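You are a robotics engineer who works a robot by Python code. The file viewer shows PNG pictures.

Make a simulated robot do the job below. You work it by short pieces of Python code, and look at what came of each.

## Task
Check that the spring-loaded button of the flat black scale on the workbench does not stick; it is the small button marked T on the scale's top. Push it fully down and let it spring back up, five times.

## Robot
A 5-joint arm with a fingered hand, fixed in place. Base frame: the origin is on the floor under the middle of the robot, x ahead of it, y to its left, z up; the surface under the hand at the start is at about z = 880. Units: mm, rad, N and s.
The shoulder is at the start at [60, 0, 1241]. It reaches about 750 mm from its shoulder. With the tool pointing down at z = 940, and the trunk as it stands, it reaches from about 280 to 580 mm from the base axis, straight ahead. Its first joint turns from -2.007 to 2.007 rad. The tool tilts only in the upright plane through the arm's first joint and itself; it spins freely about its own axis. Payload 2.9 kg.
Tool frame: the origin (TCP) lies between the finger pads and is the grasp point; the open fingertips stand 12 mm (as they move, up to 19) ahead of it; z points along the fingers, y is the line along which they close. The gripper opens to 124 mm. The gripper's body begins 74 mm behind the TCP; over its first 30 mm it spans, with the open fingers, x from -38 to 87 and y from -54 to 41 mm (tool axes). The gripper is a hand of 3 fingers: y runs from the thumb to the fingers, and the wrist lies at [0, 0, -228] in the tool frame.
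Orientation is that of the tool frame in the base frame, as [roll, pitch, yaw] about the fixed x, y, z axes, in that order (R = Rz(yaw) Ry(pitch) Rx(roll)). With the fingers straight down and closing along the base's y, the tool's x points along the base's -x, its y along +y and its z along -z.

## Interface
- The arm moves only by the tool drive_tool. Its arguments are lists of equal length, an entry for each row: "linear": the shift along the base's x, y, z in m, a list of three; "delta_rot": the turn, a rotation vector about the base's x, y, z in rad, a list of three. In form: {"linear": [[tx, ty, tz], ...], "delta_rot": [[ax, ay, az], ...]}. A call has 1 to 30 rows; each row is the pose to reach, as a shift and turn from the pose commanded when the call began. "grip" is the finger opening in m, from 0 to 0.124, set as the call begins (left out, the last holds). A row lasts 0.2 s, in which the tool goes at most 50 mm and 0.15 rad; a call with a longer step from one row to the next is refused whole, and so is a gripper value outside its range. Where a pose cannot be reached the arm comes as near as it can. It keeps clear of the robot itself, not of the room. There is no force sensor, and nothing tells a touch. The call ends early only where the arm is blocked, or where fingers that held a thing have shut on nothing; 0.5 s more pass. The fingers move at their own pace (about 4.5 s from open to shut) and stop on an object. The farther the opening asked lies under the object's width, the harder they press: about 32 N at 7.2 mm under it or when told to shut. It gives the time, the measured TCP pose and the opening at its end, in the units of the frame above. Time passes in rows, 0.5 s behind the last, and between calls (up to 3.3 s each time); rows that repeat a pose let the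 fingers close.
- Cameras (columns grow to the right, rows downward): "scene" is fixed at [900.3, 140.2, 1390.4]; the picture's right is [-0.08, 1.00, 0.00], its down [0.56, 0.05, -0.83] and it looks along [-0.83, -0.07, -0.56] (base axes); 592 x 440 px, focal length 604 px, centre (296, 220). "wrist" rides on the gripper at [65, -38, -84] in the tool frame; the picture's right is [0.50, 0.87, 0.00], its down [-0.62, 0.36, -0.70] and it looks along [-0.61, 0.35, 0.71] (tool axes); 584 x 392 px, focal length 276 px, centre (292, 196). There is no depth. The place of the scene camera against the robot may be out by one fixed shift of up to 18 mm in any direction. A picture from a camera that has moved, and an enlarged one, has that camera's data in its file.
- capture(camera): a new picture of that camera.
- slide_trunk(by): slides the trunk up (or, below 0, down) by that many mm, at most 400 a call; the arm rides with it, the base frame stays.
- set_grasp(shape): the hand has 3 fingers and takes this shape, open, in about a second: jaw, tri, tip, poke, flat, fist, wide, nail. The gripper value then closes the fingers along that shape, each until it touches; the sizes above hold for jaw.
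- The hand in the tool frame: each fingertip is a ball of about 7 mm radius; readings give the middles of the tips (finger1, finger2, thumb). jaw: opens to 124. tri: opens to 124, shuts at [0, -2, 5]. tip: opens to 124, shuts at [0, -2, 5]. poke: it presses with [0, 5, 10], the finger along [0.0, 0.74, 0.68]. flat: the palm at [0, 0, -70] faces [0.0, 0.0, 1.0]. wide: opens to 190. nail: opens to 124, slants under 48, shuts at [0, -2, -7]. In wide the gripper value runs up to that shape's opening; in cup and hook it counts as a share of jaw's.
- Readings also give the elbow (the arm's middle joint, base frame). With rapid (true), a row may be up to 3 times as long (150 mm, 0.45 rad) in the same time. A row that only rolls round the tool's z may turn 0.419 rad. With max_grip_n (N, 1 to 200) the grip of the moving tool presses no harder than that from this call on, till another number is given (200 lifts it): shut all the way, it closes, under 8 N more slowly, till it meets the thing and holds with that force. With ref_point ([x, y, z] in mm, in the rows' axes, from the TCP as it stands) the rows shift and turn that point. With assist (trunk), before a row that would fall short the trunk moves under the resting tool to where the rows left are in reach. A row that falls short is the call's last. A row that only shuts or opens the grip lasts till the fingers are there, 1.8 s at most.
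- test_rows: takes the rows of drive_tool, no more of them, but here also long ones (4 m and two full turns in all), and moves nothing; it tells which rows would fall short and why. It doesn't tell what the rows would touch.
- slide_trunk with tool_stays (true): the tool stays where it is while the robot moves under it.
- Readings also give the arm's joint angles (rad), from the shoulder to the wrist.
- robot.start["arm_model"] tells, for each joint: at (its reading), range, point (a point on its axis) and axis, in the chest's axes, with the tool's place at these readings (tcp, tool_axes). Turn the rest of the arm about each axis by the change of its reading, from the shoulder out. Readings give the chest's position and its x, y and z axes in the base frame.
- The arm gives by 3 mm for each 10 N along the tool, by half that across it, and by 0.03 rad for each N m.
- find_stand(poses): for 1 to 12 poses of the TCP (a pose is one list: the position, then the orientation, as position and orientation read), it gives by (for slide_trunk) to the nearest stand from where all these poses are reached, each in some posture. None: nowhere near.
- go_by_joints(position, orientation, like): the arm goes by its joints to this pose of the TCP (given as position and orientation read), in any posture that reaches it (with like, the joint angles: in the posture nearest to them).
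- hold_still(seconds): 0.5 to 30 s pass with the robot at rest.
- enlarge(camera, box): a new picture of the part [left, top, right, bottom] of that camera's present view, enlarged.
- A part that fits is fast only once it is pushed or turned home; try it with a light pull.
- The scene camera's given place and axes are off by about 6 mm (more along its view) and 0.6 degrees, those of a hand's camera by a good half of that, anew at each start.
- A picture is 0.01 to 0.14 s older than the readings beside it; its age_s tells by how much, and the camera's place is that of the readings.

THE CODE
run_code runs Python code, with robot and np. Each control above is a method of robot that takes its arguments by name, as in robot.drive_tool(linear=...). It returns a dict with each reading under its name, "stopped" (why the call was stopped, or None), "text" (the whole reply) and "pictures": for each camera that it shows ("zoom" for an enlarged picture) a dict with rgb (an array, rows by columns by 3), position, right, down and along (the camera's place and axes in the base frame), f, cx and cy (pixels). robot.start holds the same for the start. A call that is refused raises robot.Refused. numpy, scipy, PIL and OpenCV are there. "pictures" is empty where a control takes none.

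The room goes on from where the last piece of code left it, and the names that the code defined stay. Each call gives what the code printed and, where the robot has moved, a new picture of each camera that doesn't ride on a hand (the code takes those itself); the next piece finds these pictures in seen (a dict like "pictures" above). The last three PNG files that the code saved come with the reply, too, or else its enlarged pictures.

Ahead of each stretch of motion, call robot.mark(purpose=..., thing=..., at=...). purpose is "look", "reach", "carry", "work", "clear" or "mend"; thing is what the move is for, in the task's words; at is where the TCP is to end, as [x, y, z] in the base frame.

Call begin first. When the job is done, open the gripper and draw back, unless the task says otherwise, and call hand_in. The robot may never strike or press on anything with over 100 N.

Request:
begin()

```text
The code runs in /workdir/runs/start0.
t: 0.0
position: [375.4, 215.0, 1140.8]
orientation: [-3.14, 0.001, -3.141]
grip_width: 124.0
shape: jaw
fingertips: [[58.6, 34.2, 5.5], [-58.9, 33.7, 5.2], [-0.1, -69.0, 4.3]]
joint angles: [-0.593, 0.534, 0.0, 1.669, 0.0, 0.939, -0.977]
elbow: [207.6, 98.5, 1479.7]
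trunk travel left (down, up): [-782.0, 208.0]
chest position: [0.3, 2.8, 1241.5]
chest axes: [[1.0, 0.0004, -0.0004], [-0.0004, 1.0, -0.002], [0.0004, 0.002, 1.0]]
at 0 s; pictures: scene
```

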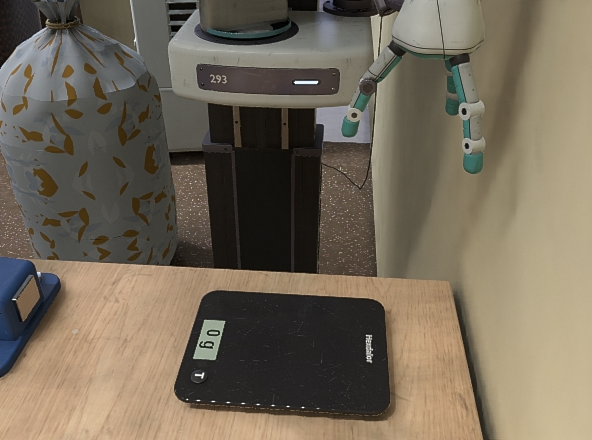

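```python
from PIL import Image
print({k:v for k,v in robot.start.items() if k!='pictures'})
def cam(p): return {k:v for k,v in p.items() if k!='rgb'}
print(cam(robot.start['pictures']['scene']))
z=robot.enlarge(camera='scene',box=[160,270,410,440]); print(z['text'])
z1=z['pictures']['zoom'];Image.fromarray(z1['rgb']).save('z1.png');print(cam(z1))
z=robot.enlarge(camera='scene',box=[165,345,245,415])
z2=z['pictures']['zoom'];Image.fromarray(z2['rgb']).save('z2.png');print(cam(z2))
w=robot.capture(camera='wrist')
w0=w['pictures']['wrist'];Image.fromarray(w0['rgb']).save('w0.png');print(cam(w0))
```

```text
{'stopped': None, 'text': 't: 0.0\nposition: [375.4, 215.0, 1140.8]\norientation: [-3.14, 0.001, -3.141]\ngrip_width: 124.0\nshape: jaw\nfingertips: [[58.6, 34.2, 5.5], [-58.9, 33.7, 5.2], [-0.1, -69.0, 4.3]]\njoint angles: [-0.593, 0.534, 0.0, 1.669, 0.0, 0.939, -0.977]\nelbow: [207.6, 98.5, 1479.7]\ntrunk travel left (down, up): [-782.0, 208.0]\nchest position: [0.3, 2.8, 1241.5]\nchest axes: [[1.0, 0.0004, -0.0004], [-0.0004, 1.0, -0.002], [0.0004, 0.002, 1.0]]', 't': 0.0, 'position': [375.4, 215.0, 1140.8], 'orientation': [-3.14, 0.001, -3.141], 'grip_width': 124.0, 'shape': 'jaw', 'fingertips': [[58.6, 34.2, 5.5], [-58.9, 33.7, 5.2], [-0.1, -69.0, 4.3]], 'joint angles': [-0.593, 0.534, 0.0, 1.669, 0.0, 0.939, -0.977], 'elbow': [207.6, 98.5, 1479.7], 'trunk travel left (down, up)': [-782.0, 208.0], 'chest position': [0.3, 2.8, 1241.5], 'chest axes': [[1.0, 0.0004, -0.0004], [-0.0004, 1.0, -0.002], [0.0004, 0.002, 1.0]], 'arm_model': {'at': [-0.59394, 0.53372, 0.0, 1.66836, 0.0, 0.93881, -0.97721], 'range': [[-1.95477, 1.95477], [-0.31416, 2.70526], [0.0, 0.0], [0.03491, 2.56563], [0.0, 0.0], [-2.00713, 2.00713], [-3.00197, 3.00197]], 'point': [[59.5, -2.3, -99.9],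 [59.5, -2.5, 0.1], [96.6, 22.5, 76.1], [206.8, 96.6, 236.6], [271.3, 140.2, 220.5], [374.3, 209.9, 129.9], [374.3, 210.0, 59.9]], 'axis': [[0.0004, 0.002, -1.0], [-0.5596, 0.8287, 0.0014], [0.0, 0.0, 0.0], [-0.5596, 0.8287, 0.0014], [0.0, 0.0, 0.0], [-0.5596, 0.8287, 0.0014], [0.0009, 0.0023, -1.0]], 'slides': [False, False, False, False, False, False, False], 'tcp': [374.5, 210.4, -98.2], 'tool_axes': [[-1.0, -0.0003, -0.0009], [-0.0003, 1.0, 0.0023], [0.0009, 0.0023, -1.0]]}}
{'position': array([ 900.3,  140.2, 1390.4]), 'right': array([-0.0844,  0.9964,  0.    ]), 'down': array([ 0.5553,  0.047 , -0.8303]), 'along': array([-0.8273, -0.07  , -0.5573]), 'f': 604.4, 'cx': 296.0, 'cy': 220.0, 'age_s': 0.068}
2.37 times; it has an f, cx and cy of its own
{'position': array([ 900.3,  140.2, 1390.4]), 'right': array([-0.0844,  0.9964,  0.    ]), 'down': array([ 0.5553,  0.047 , -0.8303]), 'along': array([-0.8273, -0.07  , -0.5573]), 'f': 1431.3, 'cx': 322.0, 'cy': -81.0, 'age_s': 0.068}
{'position': array([ 900.3,  140.2, 1390.4]), 'right': array([-0.0844,  0.9964,  0.    ]), 'down': array([ 0.5553,  0.047 , -0.8303]), 'along': array([-0.8273, -0.07  , -0.5573]), 'f': 3799.4, 'cx': 868.0, 'cy': -785.7, 'age_s': 0.068}
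{'position': array([ 310.7,  177.9, 1225.3]), 'right': array([-0.5013,  0.8653, -0.0024]), 'down': array([0.6158, 0.3586, 0.7015]), 'along': array([ 0.6079,  0.3502, -0.7127]), 'f': 275.6, 'cx': 292.0, 'cy': 196.0, 'age_s': 0.066}
at 0 s; pictures: z1.png, z2.png, w0.png
```

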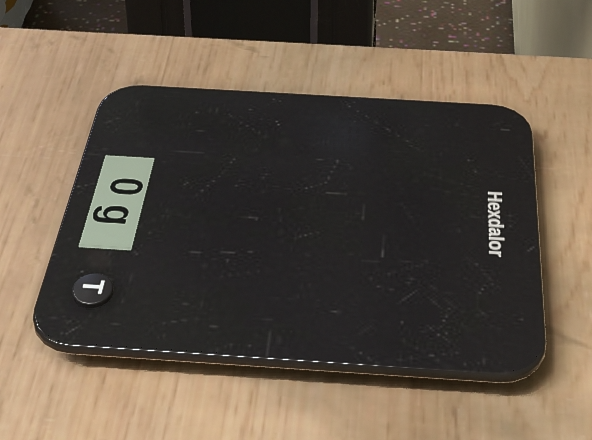

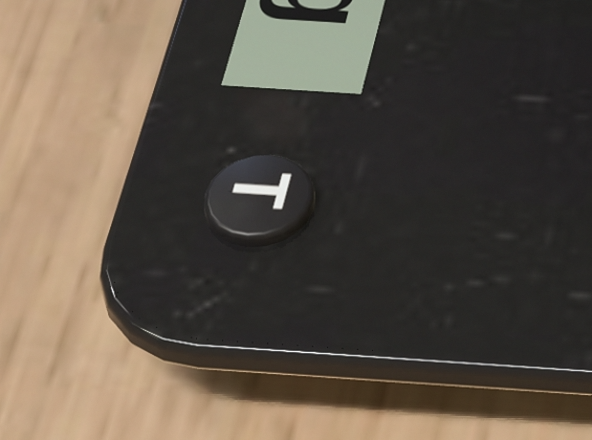

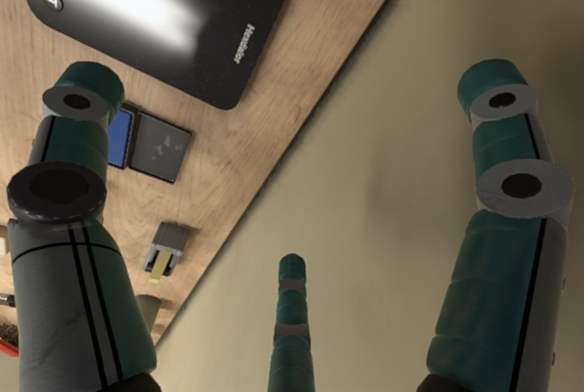

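```python
def zoom(c,box,name):
    z=robot.enlarge(camera=c,box=box)['pictures']['zoom'];Image.fromarray(z['rgb']).save(name);print(name,cam(z));return z
wa=zoom('wrist',[20,0,110,60],'wa.png')
wb=zoom('wrist',[180,10,330,120],'wb.png')
sb=zoom('scene',[325,315,415,385],'sb.png')
def ray(p,u,v):
    d=p['along']+p['right']*(u-p['cx'])/p['f']+p['down']*(v-p['cy'])/p['f'];return np.array(p['position']),d/np.linalg.norm(d)
def onz(p,u,v,z):
    o,d=ray(p,u,v);return o+d*(z-o[2])/d[2]
def tri(*rs):
    A=np.zeros((3,3));b=np.zeros(3)
    for o,d in rs:
        M=np.eye(3)-np.outer(d,d);A+=M;b+=M@o
    x=np.linalg.solve(A,b);return x,[np.linalg.norm(np.cross(x-o,d)) for o,d in rs]
def proj(p,X):
    d=np.array(X)-p['position'];return np.array([p['cx']+p['f']*d@p['right']/(d@p['along']),p['cy']+p['f']*d@p['down']/(d@p['along'])])
for z in (880,890,900,910): print(onz(z2,261,194,z))
```

```text
wa.png {'position': array([ 310.7,  177.9, 1225.3]), 'right': array([-0.5013,  0.8653, -0.0024]), 'down': array([0.6158, 0.3586, 0.7015]), 'along': array([ 0.6079,  0.3502, -0.7127]), 'f': 1788.4, 'cx': 1765.0, 'cy': 1271.8, 'age_s': 0.066}
wb.png {'position': array([ 310.7,  177.9, 1225.3]), 'right': array([-0.5013,  0.8653, -0.0024]), 'down': array([0.6158, 0.3586, 0.7015]), 'along': array([ 0.6079,  0.3502, -0.7127]), 'f': 982.2, 'cx': 423.9, 'cy': 662.8, 'age_s': 0.066}
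sb.png {'position': array([ 900.3,  140.2, 1390.4]), 'right': array([-0.0844,  0.9964,  0.    ]), 'down': array([ 0.5553,  0.047 , -0.8303]), 'along': array([-0.8273, -0.07  , -0.5573]), 'f': 3799.4, 'cx': -169.1, 'cy': -597.1, 'age_s': 0.068}
[456.57496525  -3.42404546 880.        ]
[ 4.65268638e+02 -6.10094727e-01  8.90000000e+02]
[473.96230987   2.20385601 900.        ]
[482.65598219   5.01780674 910.        ]
at 0 s; pictures: wa.png, wb.png, sb.png
```

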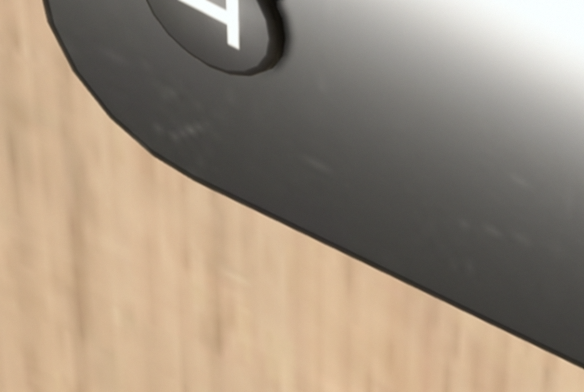

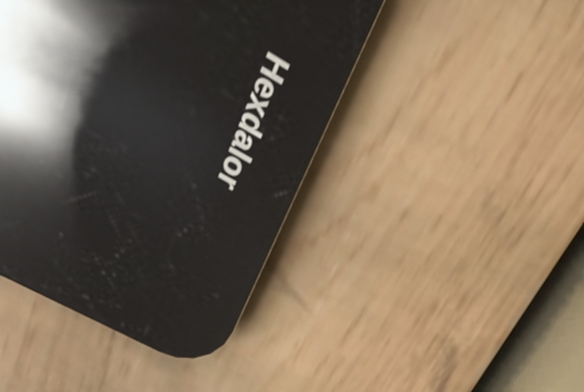

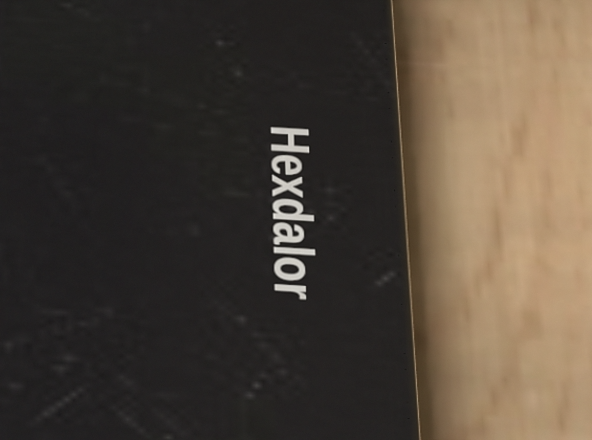

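```python
print(tri(ray(z2,283,210),ray(wa,239,49)))
print(tri(ray(sb,309,128),ray(wb,290,60)))
print(tri(ray(sb,271,126),ray(wb,268,51)))
print(tri(ray(sb,303,300),ray(wb,234,191)))
from scipy.spatial.transform import Rotation as Rot
s=robot.start
R0=Rot.from_euler('xyz',s['orientation']).as_matrix();P0=np.array(s['position'])
sh=zoom('scene',[320,60,520,200],'sh.png')
for t in s['fingertips']:
    X=P0+R0@np.array(t);print(X,proj(sh,X),proj(w0,X))
```

```text
(array([477.92215787,   6.30601159, 901.3986711 ]), [np.float64(0.6709276868662042), np.float64(0.670927686866148)])
(array([396.33275575, 182.94279849, 897.6286464 ]), [np.float64(1.5610068085212454), np.float64(1.5610068085212683)])
(array([397.21884511, 176.24802779, 898.44761626]), [np.float64(1.3408249985939802), np.float64(1.340824998593901)])
(array([438.35732898, 181.92359733, 897.96622644]), [np.float64(0.7028734615455225), np.float64(0.7028734615455496)])
sh.png {'position': array([ 900.3,  140.2, 1390.4]), 'right': array([-0.0844,  0.9964,  0.    ]), 'down': array([ 0.5553,  0.047 , -0.8303]), 'along': array([-0.8273, -0.07  , -0.5573]), 'f': 1789.2, 'cx': -71.0, 'cy': 486.4, 'age_s': 0.068}
[ 316.78533052  249.15646484 1135.18694103] [386.3759918  176.28684593] [466.55230647  95.36344539]
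[ 434.28524638  248.72657994 1135.60523681] [436.46588684 341.45251491] [291.24012897 260.89227579]
[ 375.54508713  145.99331297 1136.6100006 ] [ 84.73111466 236.28626245] [111.48248935  94.36602705]
at 0 s; pictures: sh.png
```

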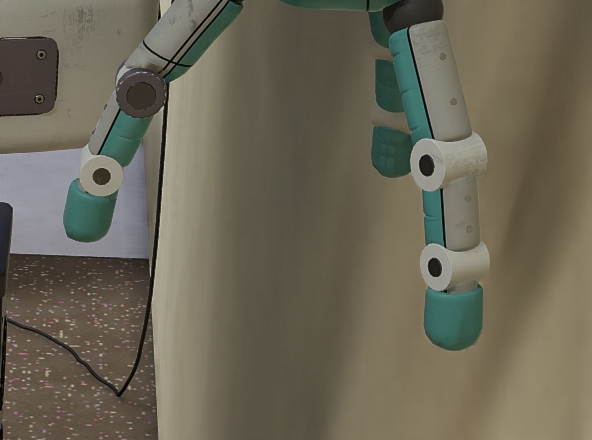

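```python
robot.mark(purpose="reach",thing="button marked T on the scale",at=[475,3,950])
r=robot.set_grasp(shape='poke');print(r['text'])
w1=robot.capture(camera='wrist')['pictures']['wrist'];Image.fromarray(w1['rgb']).save('w1.png')
sh=zoom('scene',[320,30,540,200],'sh.png')
R0=Rot.from_euler('xyz',r['orientation']).as_matrix();P0=np.array(r['position'])
for t in r['fingertips']:
    X=P0+R0@np.array(t);print(X,proj(sh,X),proj(w1,X))
```

```text
t: 1.6
position: [375.9, 215.2, 1140.9]
orientation: [-3.14, 0.001, -3.141]
grip_width: 0.0
shape: poke
fingertips: [[12.8, 8.1, -26.3], [-13.2, 7.5, -26.7], [-0.3, 1.8, 5.0]]
joint angles: [-0.593, 0.536, 0.0, 1.665, 0.0, 0.942, -0.977]
elbow: [207.1, 99.0, 1476.9]
trunk travel left (down, up): [-782.0, 208.0]
chest position: [0.3, 2.8, 1241.5]
chest axes: [[1.0, 0.0, -0.0004], [0.0, 1.0, -0.002], [0.0004, 0.002, 1.0]]
sh.png {'position': array([ 900.3,  140.2, 1390.4]), 'right': array([-0.0844,  0.9964,  0.    ]), 'down': array([ 0.5553,  0.047 , -0.8303]), 'along': array([-0.8273, -0.07  , -0.5573]), 'f': 1564.4, 'cx': -50.8, 'cy': 491.8, 'age_s': 0.073}
[ 363.06889628  223.33427353 1167.17425301] [305.34188541 188.74019048] [333.18492462 218.93699708]
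[ 389.06883297  222.7503202  1167.60120789] [311.59972071 217.20802751] [291.30928895 258.21226768]
[ 376.2039406   216.9922149  1135.89744207] [280.57905189 282.93331308] [295.02107275 175.47529684]
at 2 s; pictures: scene, w1.png, sh.png
```

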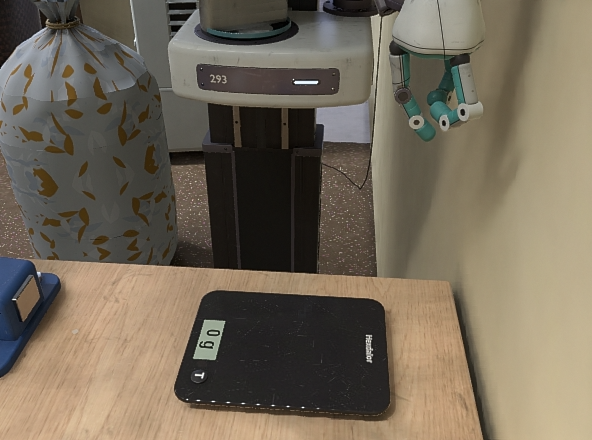

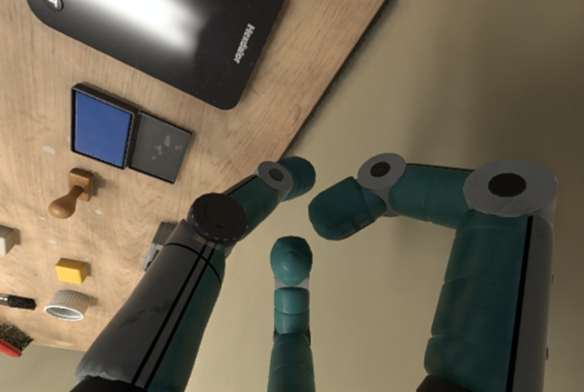

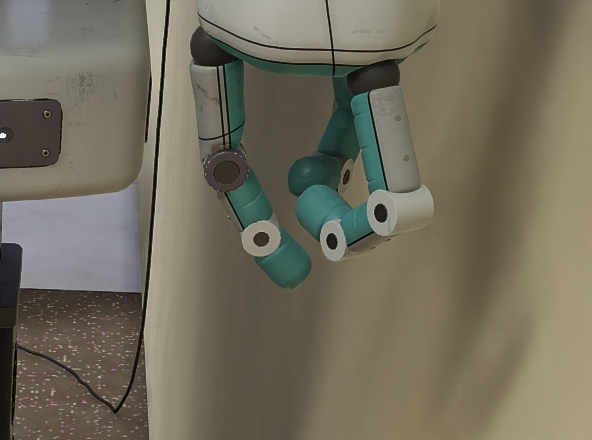

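```python
def prof(n): 
    t=np.arange(1,n+1)/n;return (1-np.cos(np.pi*t))/2
cmd=np.array([375.4,215.0,1140.8])
goal=np.array([475.,2.,948.]);d=goal-cmd
s=prof(12)
lin=[[d[0]*(1-(1-a)**1.3)/1e3,d[1]*(1-(1-a)**1.3)/1e3,d[2]*a/1e3] for a in s]
rot=[[0,0,0]]*len(lin)
t=robot.test_rows(linear=lin,delta_rot=rot);print(t['text'])
print(np.linalg.norm(np.diff(np.array([[0,0,0]]+lin),axis=0),axis=1).max())
```

```text
every row is in reach
fingertips at the last pose, as now bent (base frame): [[462.0, 9.0, 975.0], [488.0, 9.0, 975.0], [475.0, 3.0, 944.0]]
0.041618173476705426
at 2 s; pictures: scene
```

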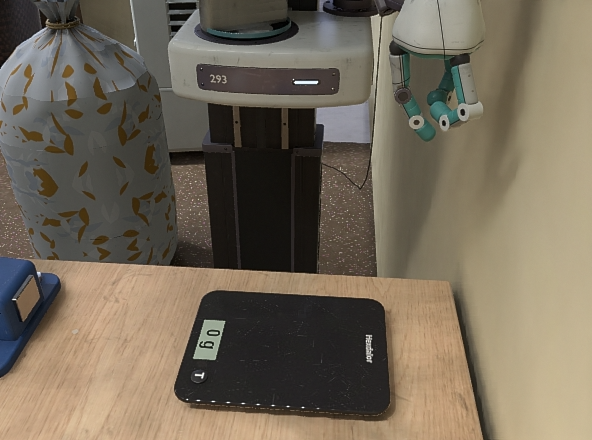

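```python
robot.mark(purpose="reach",thing="button marked T on the scale",at=goal.tolist())
r=robot.drive_tool(linear=lin,delta_rot=rot);print(r['text'])
w2=robot.capture(camera='wrist')['pictures']['wrist'];Image.fromarray(w2['rgb']).save('w2.png');print(cam(w2))
s2=zoom('scene',[145,315,265,405],'s2.png')
c=proj(w2,[475,3,901]);print(c)
w2z=zoom('wrist',[200,70,380,205],'w2z.png')
def tip(r):
    R=Rot.from_euler('xyz',r['orientation']).as_matrix();return np.array(r['position'])+R@np.array(r['fingertips'][2])
r2=r;print(tip(r),proj(s2,tip(r)),proj(w2z,tip(r)))
```

```text
t: 5.1
position: [473.9, 0.5, 948.8]
orientation: [-3.14, 0.001, -3.141]
grip_width: 0.0
shape: poke
fingertips: [[14.2, 8.4, -27.0], [-13.7, 7.7, -27.0], [0.3, 0.3, 4.8]]
joint angles: [0.002, 1.054, 0.0, 1.564, 0.0, 0.524, -1.573]
elbow: [329.5, -0.6, 1357.2]
joints allow a turn about the tool's z of: [4.538, -1.396]
trunk travel left (down, up): [-782.0, 208.0]
chest position: [1.3, 1.5, 1240.7]
chest axes: [[1.0, 0.0, -0.0011], [0.0, 1.0, -0.0011], [0.0011, 0.0011, 1.0]]
{'position': array([ 410. ,  -36.7, 1032.9]), 'right': array([-0.4995,  0.8663,  0.    ]), 'down': array([0.6189, 0.3567, 0.6999]), 'along': array([ 0.6063,  0.3496, -0.7143]), 'f': 275.6, 'cx': 292.0, 'cy': 196.0, 'age_s': 0.082}
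s2.png {'position': array([ 900.3,  140.2, 1390.4]), 'right': array([-0.0844,  0.9964,  0.    ]), 'down': array([ 0.5553,  0.047 , -0.8303]), 'along': array([-0.8273, -0.07  , -0.5573]), 'f': 2955.1, 'cx': 740.9, 'cy': -464.4, 'age_s': 0.084}
[295.59596808 125.13606811]
w2z.png {'position': array([ 410. ,  -36.7, 1032.9]), 'right': array([-0.4995,  0.8663,  0.    ]), 'down': array([0.6189, 0.3567, 0.6999]), 'along': array([ 0.6063,  0.3496, -0.7143]), 'f': 800.3, 'cx': 297.8, 'cy': 365.9, 'age_s': 0.082}
[4.73604627e+02 7.92179883e-01 9.43999231e+02] [243.70060689 150.01702981] [302.72638063 300.00347548]
at 5 s; pictures: scene, w2.png, s2.png, w2z.png
```

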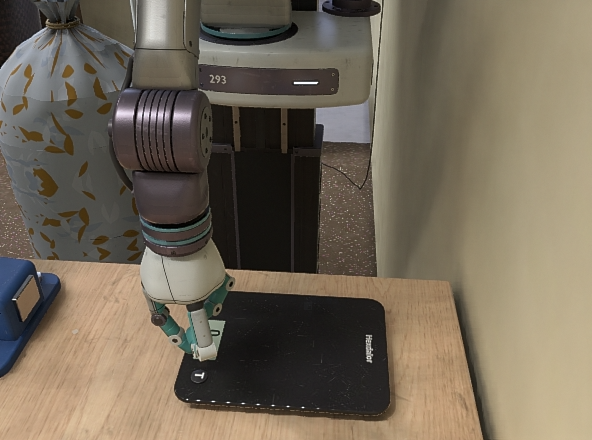

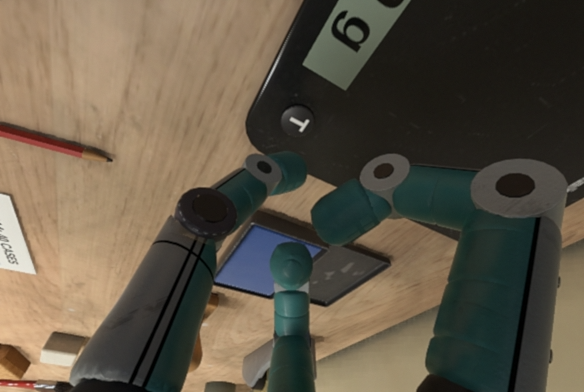

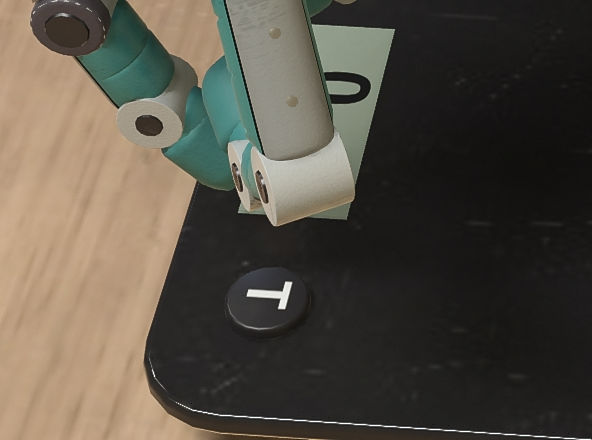

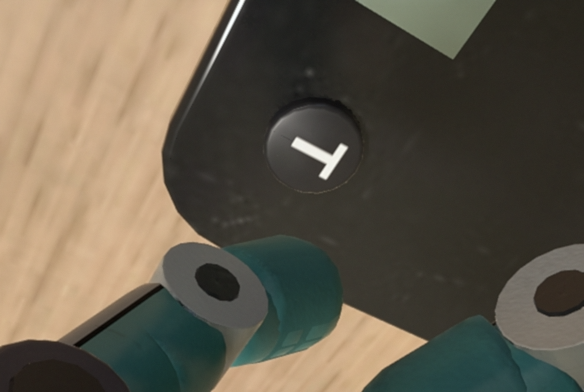

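```python
print('w-w',tri(ray(w2z,326,180),ray(wa,239,49)))
print('w-s',tri(ray(w2z,326,180),ray(z2,283,210)))
print('all',tri(ray(w2z,326,180),ray(z2,283,210),ray(wa,239,49)))
print('stem',tri(ray(w2z,293,141),ray(z2,233,188)))
print('bar',tri(ray(w2z,348,147),ray(z2,291,174)))
print('disp',tri(ray(w2z,454,59),ray(z2,361,94)))
print('disp2',tri(ray(w2,303,64),ray(z2,221,85)))
for z in (897,900,903,906): print(z,onz(w2z,313,149,z),onz(w2z,266,149,z),onz(w2z,360,149,z),onz(w2z,293,141,z),onz(w2z,337,163.5,z))
wq=zoom('wrist',[250,95,347,200],'wq.png');print(proj(wq,tip(r2)))
sq=zoom('scene',[170,350,230,400],'sq.png')
```

```text
w-w (array([475.99164053,   7.07821501, 904.02013937]), [np.float64(0.532226187646701), np.float64(0.5322261876468501)])
w-s (array([477.32335321,   7.43216594, 900.72001903]), [np.float64(0.718749962399505), np.float64(0.7187499623994723)])
all (array([477.39818283,   6.90026459, 901.5957488 ]), [np.float64(1.1942272787420343), np.float64(0.7841087122685496), np.float64(1.103310135728386)])
stem (array([473.40796897,  -1.92099008, 900.72929013]), [np.float64(0.6876027740911442), np.float64(0.6876027740911208)])
bar (array([469.48239184,   7.21704097, 900.76680572]), [np.float64(0.8261419280242371), np.float64(0.8261419280241901)])
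disp (array([447.76689949,  14.81574437, 897.76134208]), [np.float64(1.0643453935841358), np.float64(1.0643453935840719)])
disp2 (array([447.74689594,  -9.97217857, 897.42547764]), [np.float64(0.8680729584773378), np.float64(0.868072958477349)])
897 [474.50466392   3.79680152 897.        ] [478.91464496  -3.85158001 897.        ] [470.09468288  11.44518305 897.        ] [ 4.74948520e+02 -2.75771383e-01  8.97000000e+02] [474.84817741   9.31947849 897.        ]
900 [473.0807199    2.90283239 900.        ] [477.39335037  -4.5767107  900.        ] [468.76808944  10.38237548 900.        ] [473.51477769  -1.07983824 900.        ] [473.41665032   8.30359597 900.        ]
903 [471.65677589   2.00886326 903.        ] [475.87205578  -5.30184138 903.        ] [467.441496     9.31956791 903.        ] [472.08103553  -1.8839051  903.        ] [471.98512322   7.28771344 903.        ]
906 [470.23283187   1.11489413 906.        ] [474.35076119  -6.02697207 906.        ] [466.11490256   8.25676033 906.        ] [470.64729337  -2.68797195 906.        ] [470.55359613   6.27183091 906.        ]
wq.png {'position': array([ 410. ,  -36.7, 1032.9]), 'right': array([-0.4995,  0.8663,  0.    ]), 'down': array([0.6189, 0.3567, 0.6999]), 'along': array([ 0.6063,  0.3496, -0.7143]), 'f': 1028.9, 'cx': 267.7, 'cy': 377.1, 'age_s': 0.082}
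[274.0335662  292.38060217]
sq.png {'position': array([ 900.3,  140.2, 1390.4]), 'right': array([-0.0844,  0.9964,  0.    ]), 'down': array([ 0.5553,  0.047 , -0.8303]), 'along': array([-0.8273, -0.07  , -0.5573]), 'f': 5319.1, 'cx': 1140.8, 'cy': -1144.0, 'age_s': 0.084}
at 5 s; pictures: wq.png, sq.png
```

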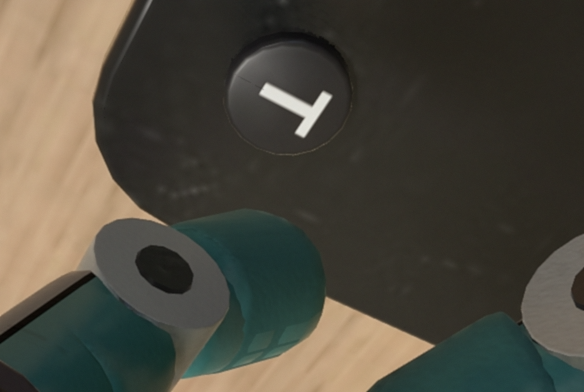

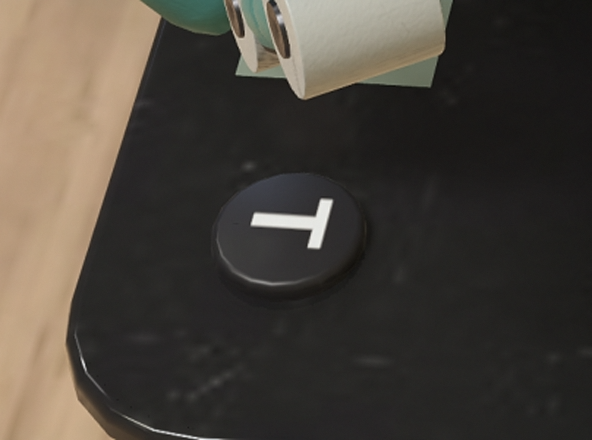

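```python
def move(d,n,extra=0):
    d=np.array(d,float)/1e3
    lin=[(d*a).tolist() for a in prof(n)]+[d.tolist()]*extra
    return robot.drive_tool(linear=lin,delta_rot=[[0,0,0]]*len(lin))
robot.mark(purpose="reach",thing="button marked T on the scale",at=[474,2.5,921])
r=move([0.2,2.0,-27.8],4);r3=r;print(r['text'],tip(r))
w3=zoom('wrist',[240,115,350,205],'w3.png');print(proj(w3,tip(r)))
s3=zoom('scene',[160,335,240,405],'s3.png');print(proj(s3,tip(r)))
```

```text
t: 6.2
position: [474.4, 2.4, 921.6]
orientation: [-3.14, -0.001, -3.141]
grip_width: 0.0
shape: poke
fingertips: [[14.2, 8.4, -27.0], [-13.7, 7.7, -27.0], [0.3, 0.3, 4.8]]
joint angles: [-0.003, 1.133, 0.0, 1.527, 0.0, 0.482, -1.567]
elbow: [337.1, 0.5, 1335.6]
joints allow a turn about the tool's z of: [4.538, -1.396]
trunk travel left (down, up): [-782.0, 208.0]
chest position: [1.4, 1.5, 1240.6]
chest axes: [[1.0, 0.0, -0.0012], [0.0, 1.0, -0.0011], [0.0012, 0.0011, 1.0]] [474.09502647   2.69217419 916.79983069]
w3.png {'position': array([ 409.8,  -35.4, 1006.6]), 'right': array([-5.011e-01,  8.654e-01,  4.000e-04]), 'down': array([0.6187, 0.3579, 0.6993]), 'along': array([ 0.6051,  0.3506, -0.7147]), 'f': 1200.4, 'cx': 278.9, 'cy': 352.8, 'age_s': 0.062}
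[286.22784599 256.05131847]
s3.png {'position': array([ 900.3,  140.2, 1390.4]), 'right': array([-0.0844,  0.9964,  0.    ]), 'down': array([ 0.5553,  0.047 , -0.8303]), 'along': array([-0.8273, -0.07  , -0.5573]), 'f': 3799.4, 'cx': 899.4, 'cy': -722.9, 'age_s': 0.064}
[286.30727752 187.84426416]
at 6 s; pictures: scene, w3.png, s3.png
```

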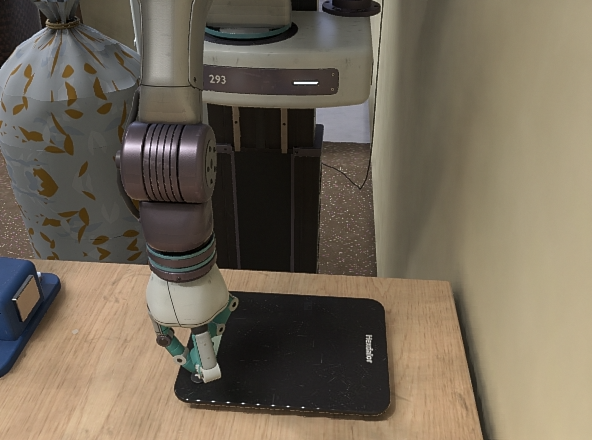

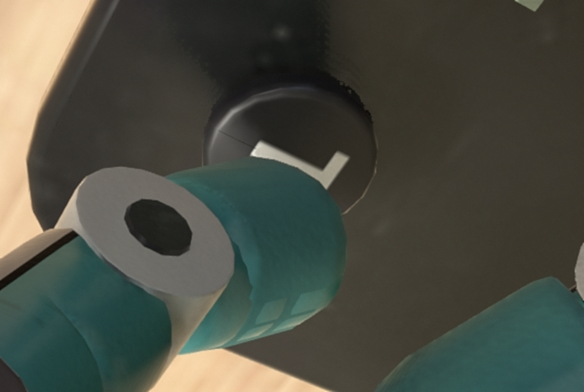

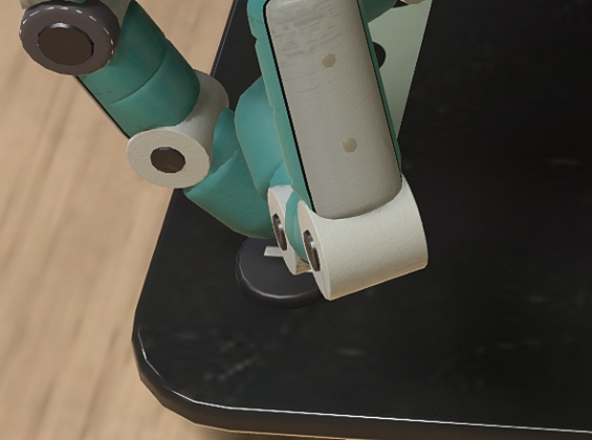

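```python
print(tri(ray(w3,350,155),ray(w2z,348,147)),tri(ray(w3,259,141),ray(w2z,297,136)),tri(ray(w3,350,155),ray(z2,291,174)))
robot.mark(purpose="work",thing="button marked T on the scale: press 1 of 5",at=[474.4,2.4,906.6])
r=move([0,0,-15],5);r4=r;print(r['text'],tip(r))
w4=zoom('wrist',[240,115,350,205],'w4.png');print(proj(w4,tip(r)))
s4=zoom('scene',[160,335,240,405],'s4.png');print(proj(s4,tip(r)))
w4f=robot.capture(camera='wrist')['pictures']['wrist'];Image.fromarray(w4f['rgb']).save('w4f.png')
```

```text
(array([466.02917079,   5.46606696, 907.93944825]), [np.float64(0.11831050471632715), np.float64(0.11831050471638616)]) (array([467.03562365,  -4.18124   , 911.35568436]), [np.float64(0.1938895914419183), np.float64(0.1938895914420008)]) (array([470.07518755,   7.33327186, 901.41817824]), [np.float64(0.7622250240024624), np.float64(0.7622250240024682)])
t: 7.7
position: [475.5, 1.5, 910.1]
orientation: [-3.141, 0.002, -3.141]
grip_width: 0.0
shape: poke
fingertips: [[14.2, 8.4, -27.0], [-13.7, 7.7, -27.0], [0.3, 2.0, 4.1]]
joint angles: [-0.003, 1.168, 0.0, 1.508, 0.0, 0.463, -1.567]
elbow: [343.6, 0.7, 1323.3]
joints allow a turn about the tool's z of: [4.538, -1.396]
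trunk travel left (down, up): [-782.0, 208.0]
chest position: [0.2, 0.2, 1239.6]
chest axes: [[1.0, -0.0002, -0.0001], [0.0002, 1.0, -0.0005], [0.0001, 0.0005, 1.0]] [475.20701915   3.49739648 905.99822362]
w4.png {'position': array([409.6, -34.6, 993.1]), 'right': array([-0.5006,  0.8657, -0.0016]), 'down': array([0.6151, 0.3569, 0.703 ]), 'along': array([ 0.6092,  0.3509, -0.7112]), 'f': 1200.4, 'cx': 278.9, 'cy': 352.8, 'age_s': 0.084}
[281.7885206  276.98857725]
s4.png {'position': array([ 900.3,  140.2, 1390.4]), 'right': array([-0.0844,  0.9964,  0.    ]), 'down': array([ 0.5553,  0.047 , -0.8303]), 'along': array([-0.8273, -0.07  , -0.5573]), 'f': 3799.4, 'cx': 899.4, 'cy': -722.9, 'age_s': 0.086}
[295.47045355 238.49624002]
at 8 s; pictures: scene, w4.png, s4.png, w4f.png
```

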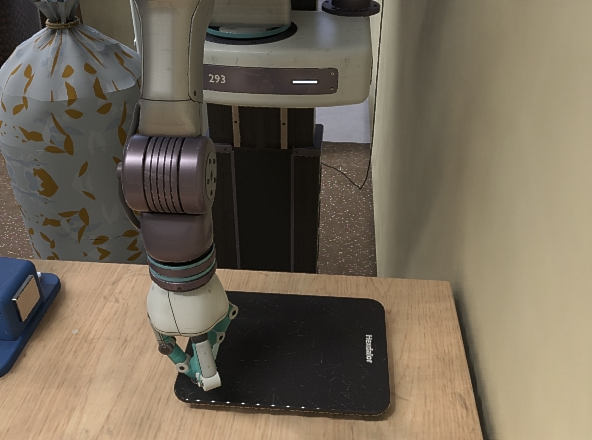

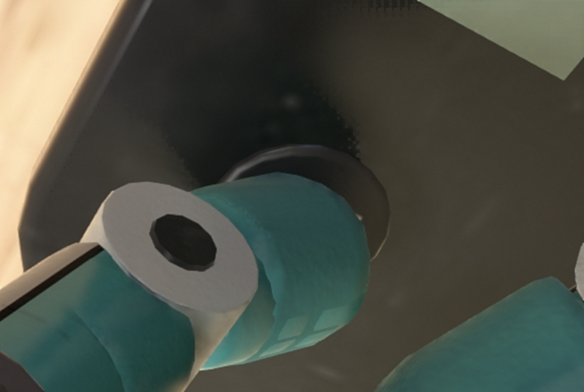

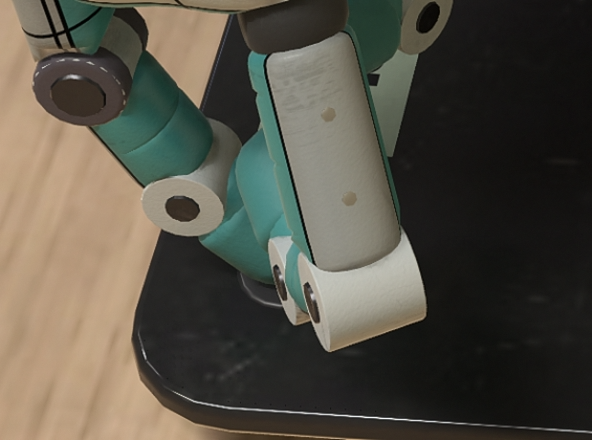

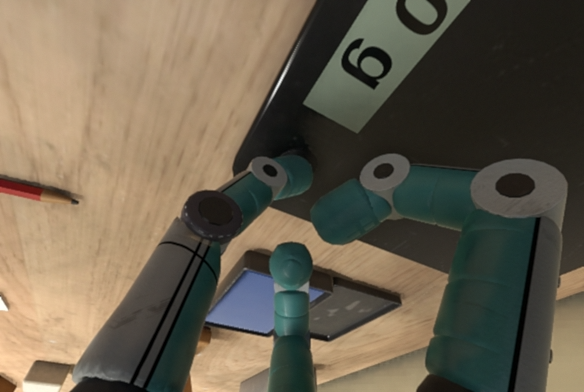

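```python
sq4=zoom('scene',[170,350,230,400],'sq4.png')
def crop(p,b,k=4,g=0.55):
    a=(255*(p['rgb']/255.)**g).astype(np.uint8);im=Image.fromarray(a).crop(b);return np.array(im.resize((im.width*k,im.height*k),Image.BICUBIC))
b=(190,200,320,330)
Image.fromarray(np.hstack([crop(sq,b),crop(sq4,b)])).save('cmp.png')
for u in (235,245,255):
    for p in (sq,sq4):
        col=p['rgb'][255:315,u-2:u+3].astype(float).mean((1,2));print(u,np.round(col[::2]).astype(int))
print(proj(sq,[482,0,901])-proj(sq,[482,0,900]))
wq4=zoom('wrist',[270,135,340,185],'wq4.png');Image.fromarray(crop(wq4,(0,0,584,392),2)).save('wq4.png')
```

```text
sq4.png {'position': array([ 900.3,  140.2, 1390.4]), 'right': array([-0.0844,  0.9964,  0.    ]), 'down': array([ 0.5553,  0.047 , -0.8303]), 'along': array([-0.8273, -0.07  , -0.5573]), 'f': 5319.1, 'cx': 1140.8, 'cy': -1144.0, 'age_s': 0.086}
235 [60 60 59 60 60 60 65 75 84 78 51 41 37 32 31 32 31 31 32 32 33 37 37 37
 36 37 38 38 37 37]
235 [53 53 43 42 44 47 50 51 52 52 53 57 65 73 77 62 43 35 33 34 33 34 34 34
 34 33 33 33 33 33]
245 [ 58  59  58  59  59  59  59  59  58  64  85 110  78  45  41  35  31  31
  29  29  31  32  32  33  38  37  36  37  37  37]
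245 [56 50 47 45 27 31 37 42 44 46 47 48 48 48 50 61 89 93 58 40 33 33 33 33
 33 33 33 32 33 33]
255 [ 59  58  58  58  58  57  57  57  57  57  56  58  98 131  64  43  38  32
  30  28  28  29  30  31  31  31  35  37  36  36]
255 [ 54  49  42  43  46  33  23  27  39  44  45  47  48  47  47  48  47  56
 101 111  54  38  32  32  32  32  32  32  33  33]
[-0.78240795 -5.76420276]
wq4.png {'position': array([409.6, -34.6, 993.1]), 'right': array([-0.5006,  0.8657, -0.0016]), 'down': array([0.6151, 0.3569, 0.703 ]), 'along': array([ 0.6092,  0.3509, -0.7112]), 'f': 2160.8, 'cx': 190.1, 'cy': 478.2, 'age_s': 0.084}
at 8 s; pictures: sq4.png, cmp.png, wq4.png
```

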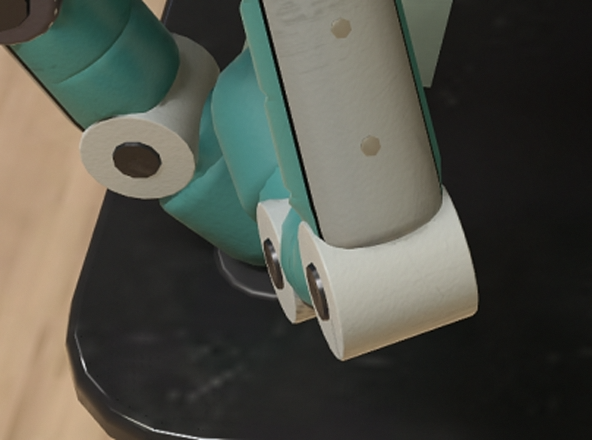

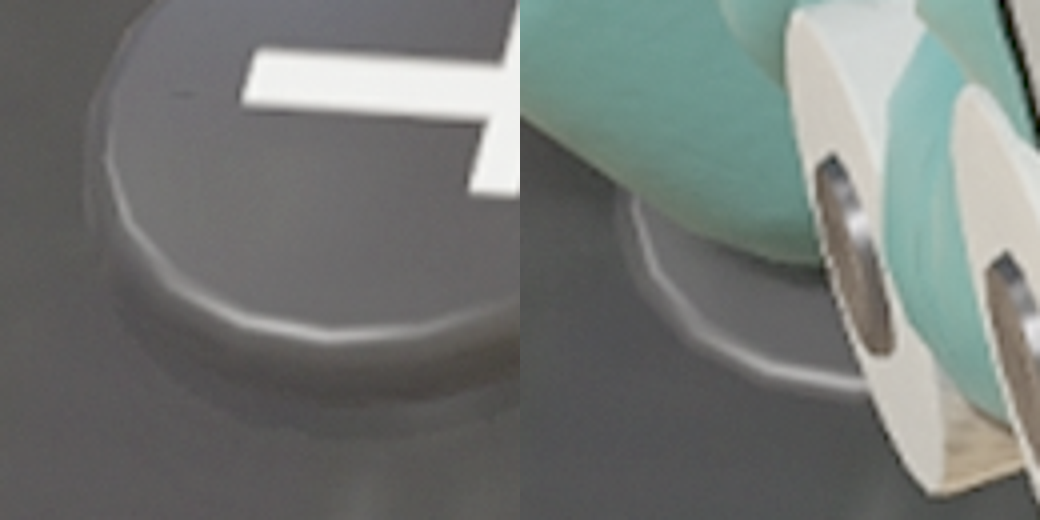

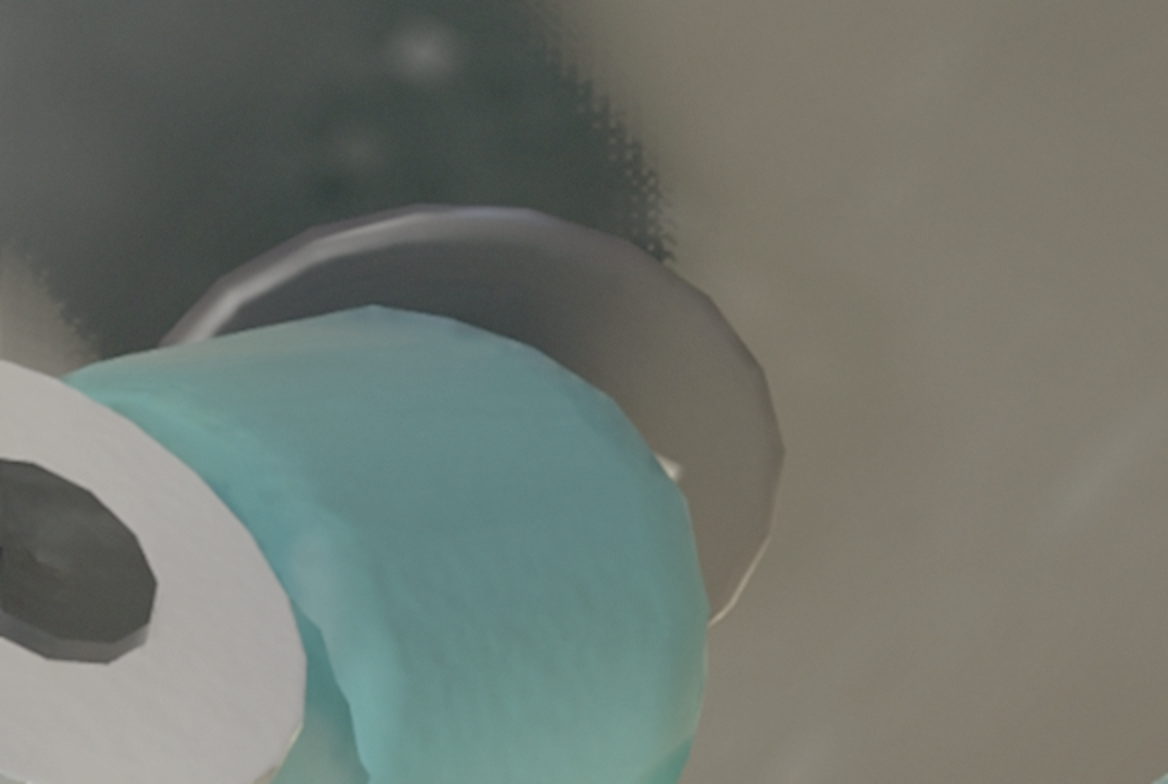

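```python
def rim(p):
    out=[]
    for u in (240,245,250,255):
        col=p['rgb'][265:305,u-2:u+3].astype(float).mean((1,2));i=col.argmax();w=np.clip(col-0.75*col[i],0,None);out.append(265+(w*np.arange(40)).sum()/w.sum())
    return np.array(out)
def depth(name='d.png'):
    p=robot.enlarge(camera='scene',box=[170,350,230,400])['pictures']['zoom'];Image.fromarray(p['rgb']).save(name);return np.round((rim(p)-rim(sq))/5.5,2)
print('before',depth())
robot.mark(purpose="work",thing="button marked T on the scale: press 1 of 5",at=[475,2,909.5])
r=move([0,0,-2],1);r5=r;print(r['text'],tip(r))
print('after',depth())
```

```text
before [2.04 2.04 2.09 2.13]
t: 8.1
position: [475.5, 1.5, 909.7]
orientation: [3.14, 0.004, -3.141]
grip_width: 0.0
shape: poke
fingertips: [[14.2, 8.4, -27.0], [-13.7, 7.7, -27.0], [0.3, 2.0, 4.1]]
joint angles: [-0.003, 1.169, 0.0, 1.506, 0.0, 0.463, -1.569]
elbow: [342.0, 1.5, 1323.7]
joints allow a turn about the tool's z of: [4.538, -1.396]
trunk travel left (down, up): [-782.0, 208.0]
chest position: [-0.1, 0.3, 1239.6]
chest axes: [[1.0, 0.0, 0.0002], [0.0, 1.0, -0.0005], [-0.0002, 0.0005, 1.0]] [475.21520047   3.50635891 905.60202328]
after [2.05 2.05 2.09 2.14]
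at 8 s; pictures: scene, d.png
```

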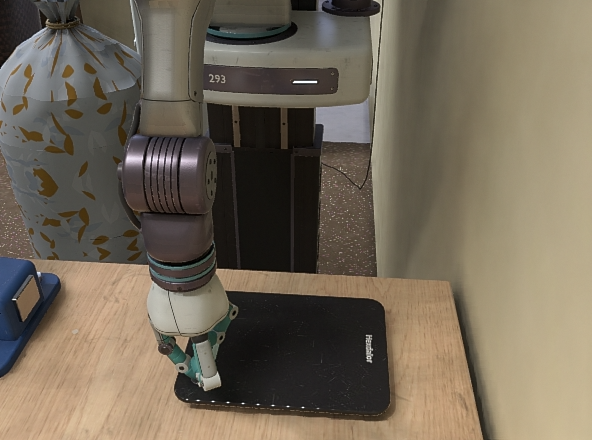

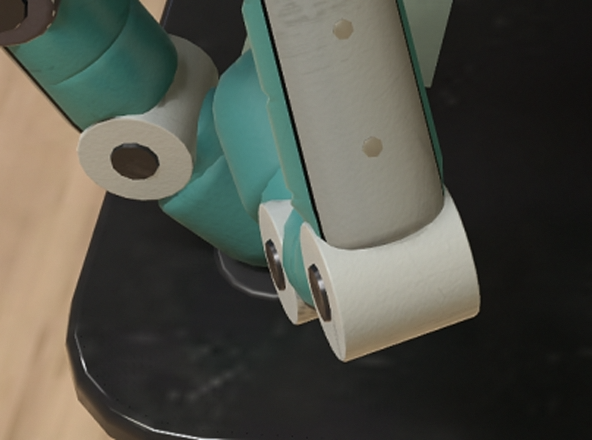

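```python
robot.mark(purpose="work",thing="button marked T on the scale: let it spring up, 1 of 5",at=[474.4,2.4,918.5])
r=move([0,0,14],3);print(r['text'],tip(r))
print('up',depth())
w5=zoom('wrist',[240,115,350,205],'w5.png')
```

```text
t: 9.2
position: [475.7, 1.7, 917.7]
orientation: [-3.14, -0.001, -3.141]
grip_width: 0.0
shape: poke
fingertips: [[14.2, 8.4, -27.0], [-13.7, 7.7, -27.0], [0.2, -1.6, 6.6]]
joint angles: [-0.003, 1.143, 0.0, 1.522, 0.0, 0.476, -1.567]
elbow: [341.9, 1.3, 1331.8]
joints allow a turn about the tool's z of: [4.538, -1.396]
trunk travel left (down, up): [-782.0, 208.0]
chest position: [1.3, 2.3, 1240.8]
chest axes: [[1.0, 0.0, -0.0011], [0.0, 1.0, -0.0011], [0.0011, 0.0011, 1.0]] [4.75494357e+02 8.93683622e-02 9.11102760e+02]
up [0.04 0.02 0.01 0.01]
w5.png {'position': array([ 410.2,  -35.7, 1002.2]), 'right': array([-0.499 ,  0.8667, -0.    ]), 'down': array([0.6187, 0.3562, 0.7003]), 'along': array([ 0.6069,  0.3493, -0.7139]), 'f': 1200.4, 'cx': 278.9, 'cy': 352.8, 'age_s': 0.088}
at 9 s; pictures: scene, d.png, w5.png
```

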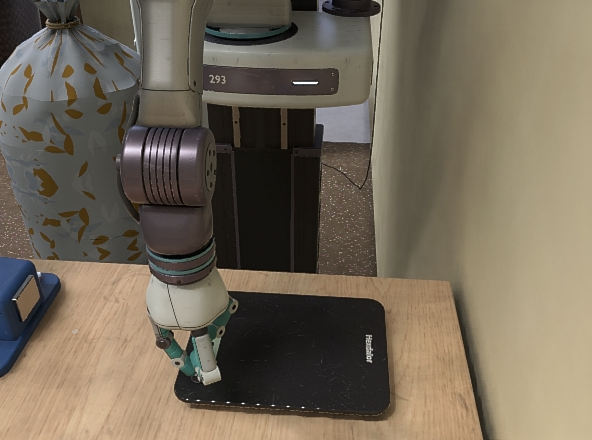

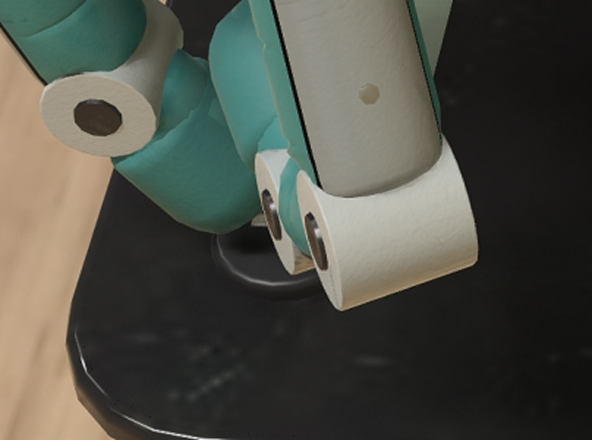

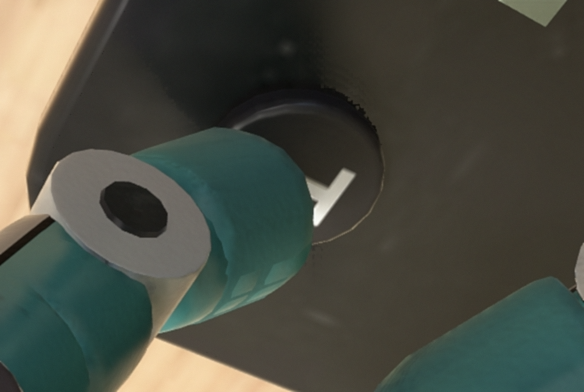

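```python
robot.mark(purpose="work",thing="button marked T on the scale: press 2 of 5",at=[475,2.5,910])
r=move([-0.7,1,-12.5],4);print(r['position'],r['fingertips'][2],tip(r),r['stopped'])
dd=depth('d2.png');print('down',dd)
if dd.mean()>1.95:
    robot.mark(purpose="work",thing="button marked T on the scale: let it spring up, 2 of 5",at=[475,2.5,919])
    r=move([0,0,13.5],3);print(r['position'],r['fingertips'][2],tip(r),r['stopped'])
    print('up',depth('u2.png'))
```

```text
[473.8, 1.9, 909.5] [-0.1, 1.8, 4.4] [473.90773553   3.69827169 905.09947594] None
down [2.01 2.02 2.07 2.13]
[473.5, 4.7, 918.0] [-0.9, -1.3, 5.9] [474.40077935   3.38524135 912.10339028] None
up [-0.01 -0.   -0.    0.  ]
at 11 s; pictures: scene, d2.png, u2.png
```

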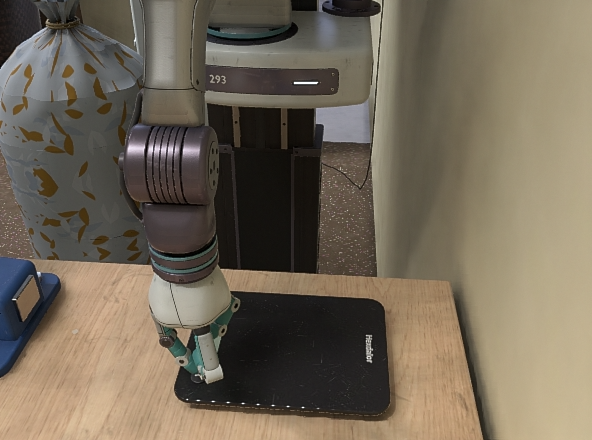

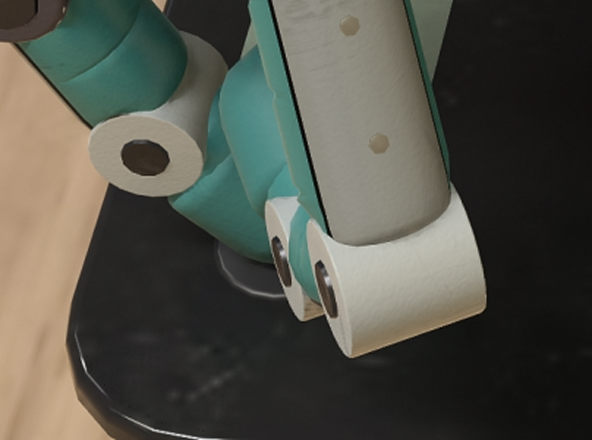

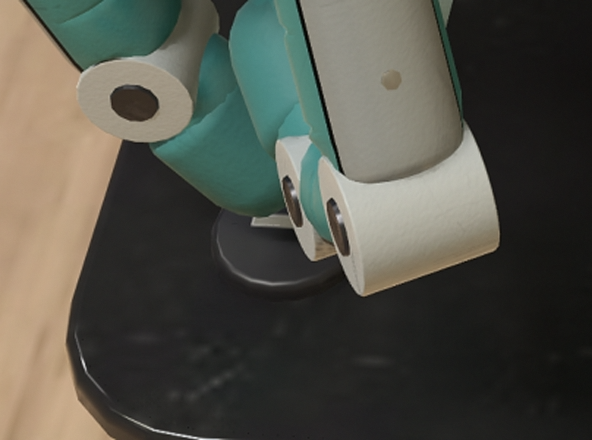

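```python
for k in (3,4,5):
    robot.mark(purpose="work",thing=f"button marked T on the scale: press {k} of 5",at=[474,2.5,910])
    r=move([0,0,-13.5],4);print(k,r['position'],r['fingertips'][2],tip(r),r['stopped'])
    dd=depth(f'd{k}.png');print('down',dd)
    if dd.mean()<1.95 or r['stopped'] or k==5: break
    robot.mark(purpose="work",thing=f"button marked T on the scale: let it spring up, {k} of 5",at=[474,3.5,919])
    r=move([0,0,13.5],3);print(r['position'],r['fingertips'][2],tip(r),r['stopped'])
    uu=depth(f'u{k}.png');print('up',uu)
    if abs(uu).max()>0.15 or r['stopped']: break
```

```text
3 [473.7, 2.9, 909.6] [0.4, 2.5, 4.2] [473.30568191   5.39774455 905.3981212 ] None
down [2.02 2.02 2.07 2.13]
[474.9, 4.9, 919.3] [0.1, -1.2, 5.0] [474.78928871   3.69710235 914.30092206] None
up [-0.02 -0.01 -0.   -0.  ]
4 [474.6, 2.9, 909.3] [0.8, 1.7, 3.4] [473.80579743   4.59751429 905.89739989] None
down [2.01 2.02 2.07 2.13]
[473.7, 4.6, 919.2] [-0.2, -0.7, 5.8] [473.89378066   3.89064853 913.40092511] None
up [-0.02 -0.02 -0.01 -0.  ]
5 [474.1, 2.9, 909.6] [-1.1, 1.8, 2.9] [475.19931559   4.70567948 906.70327308] None
down [2.01 2.02 2.07 2.13]
at 17 s; pictures: scene, d4.png, u4.png, d5.png
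```

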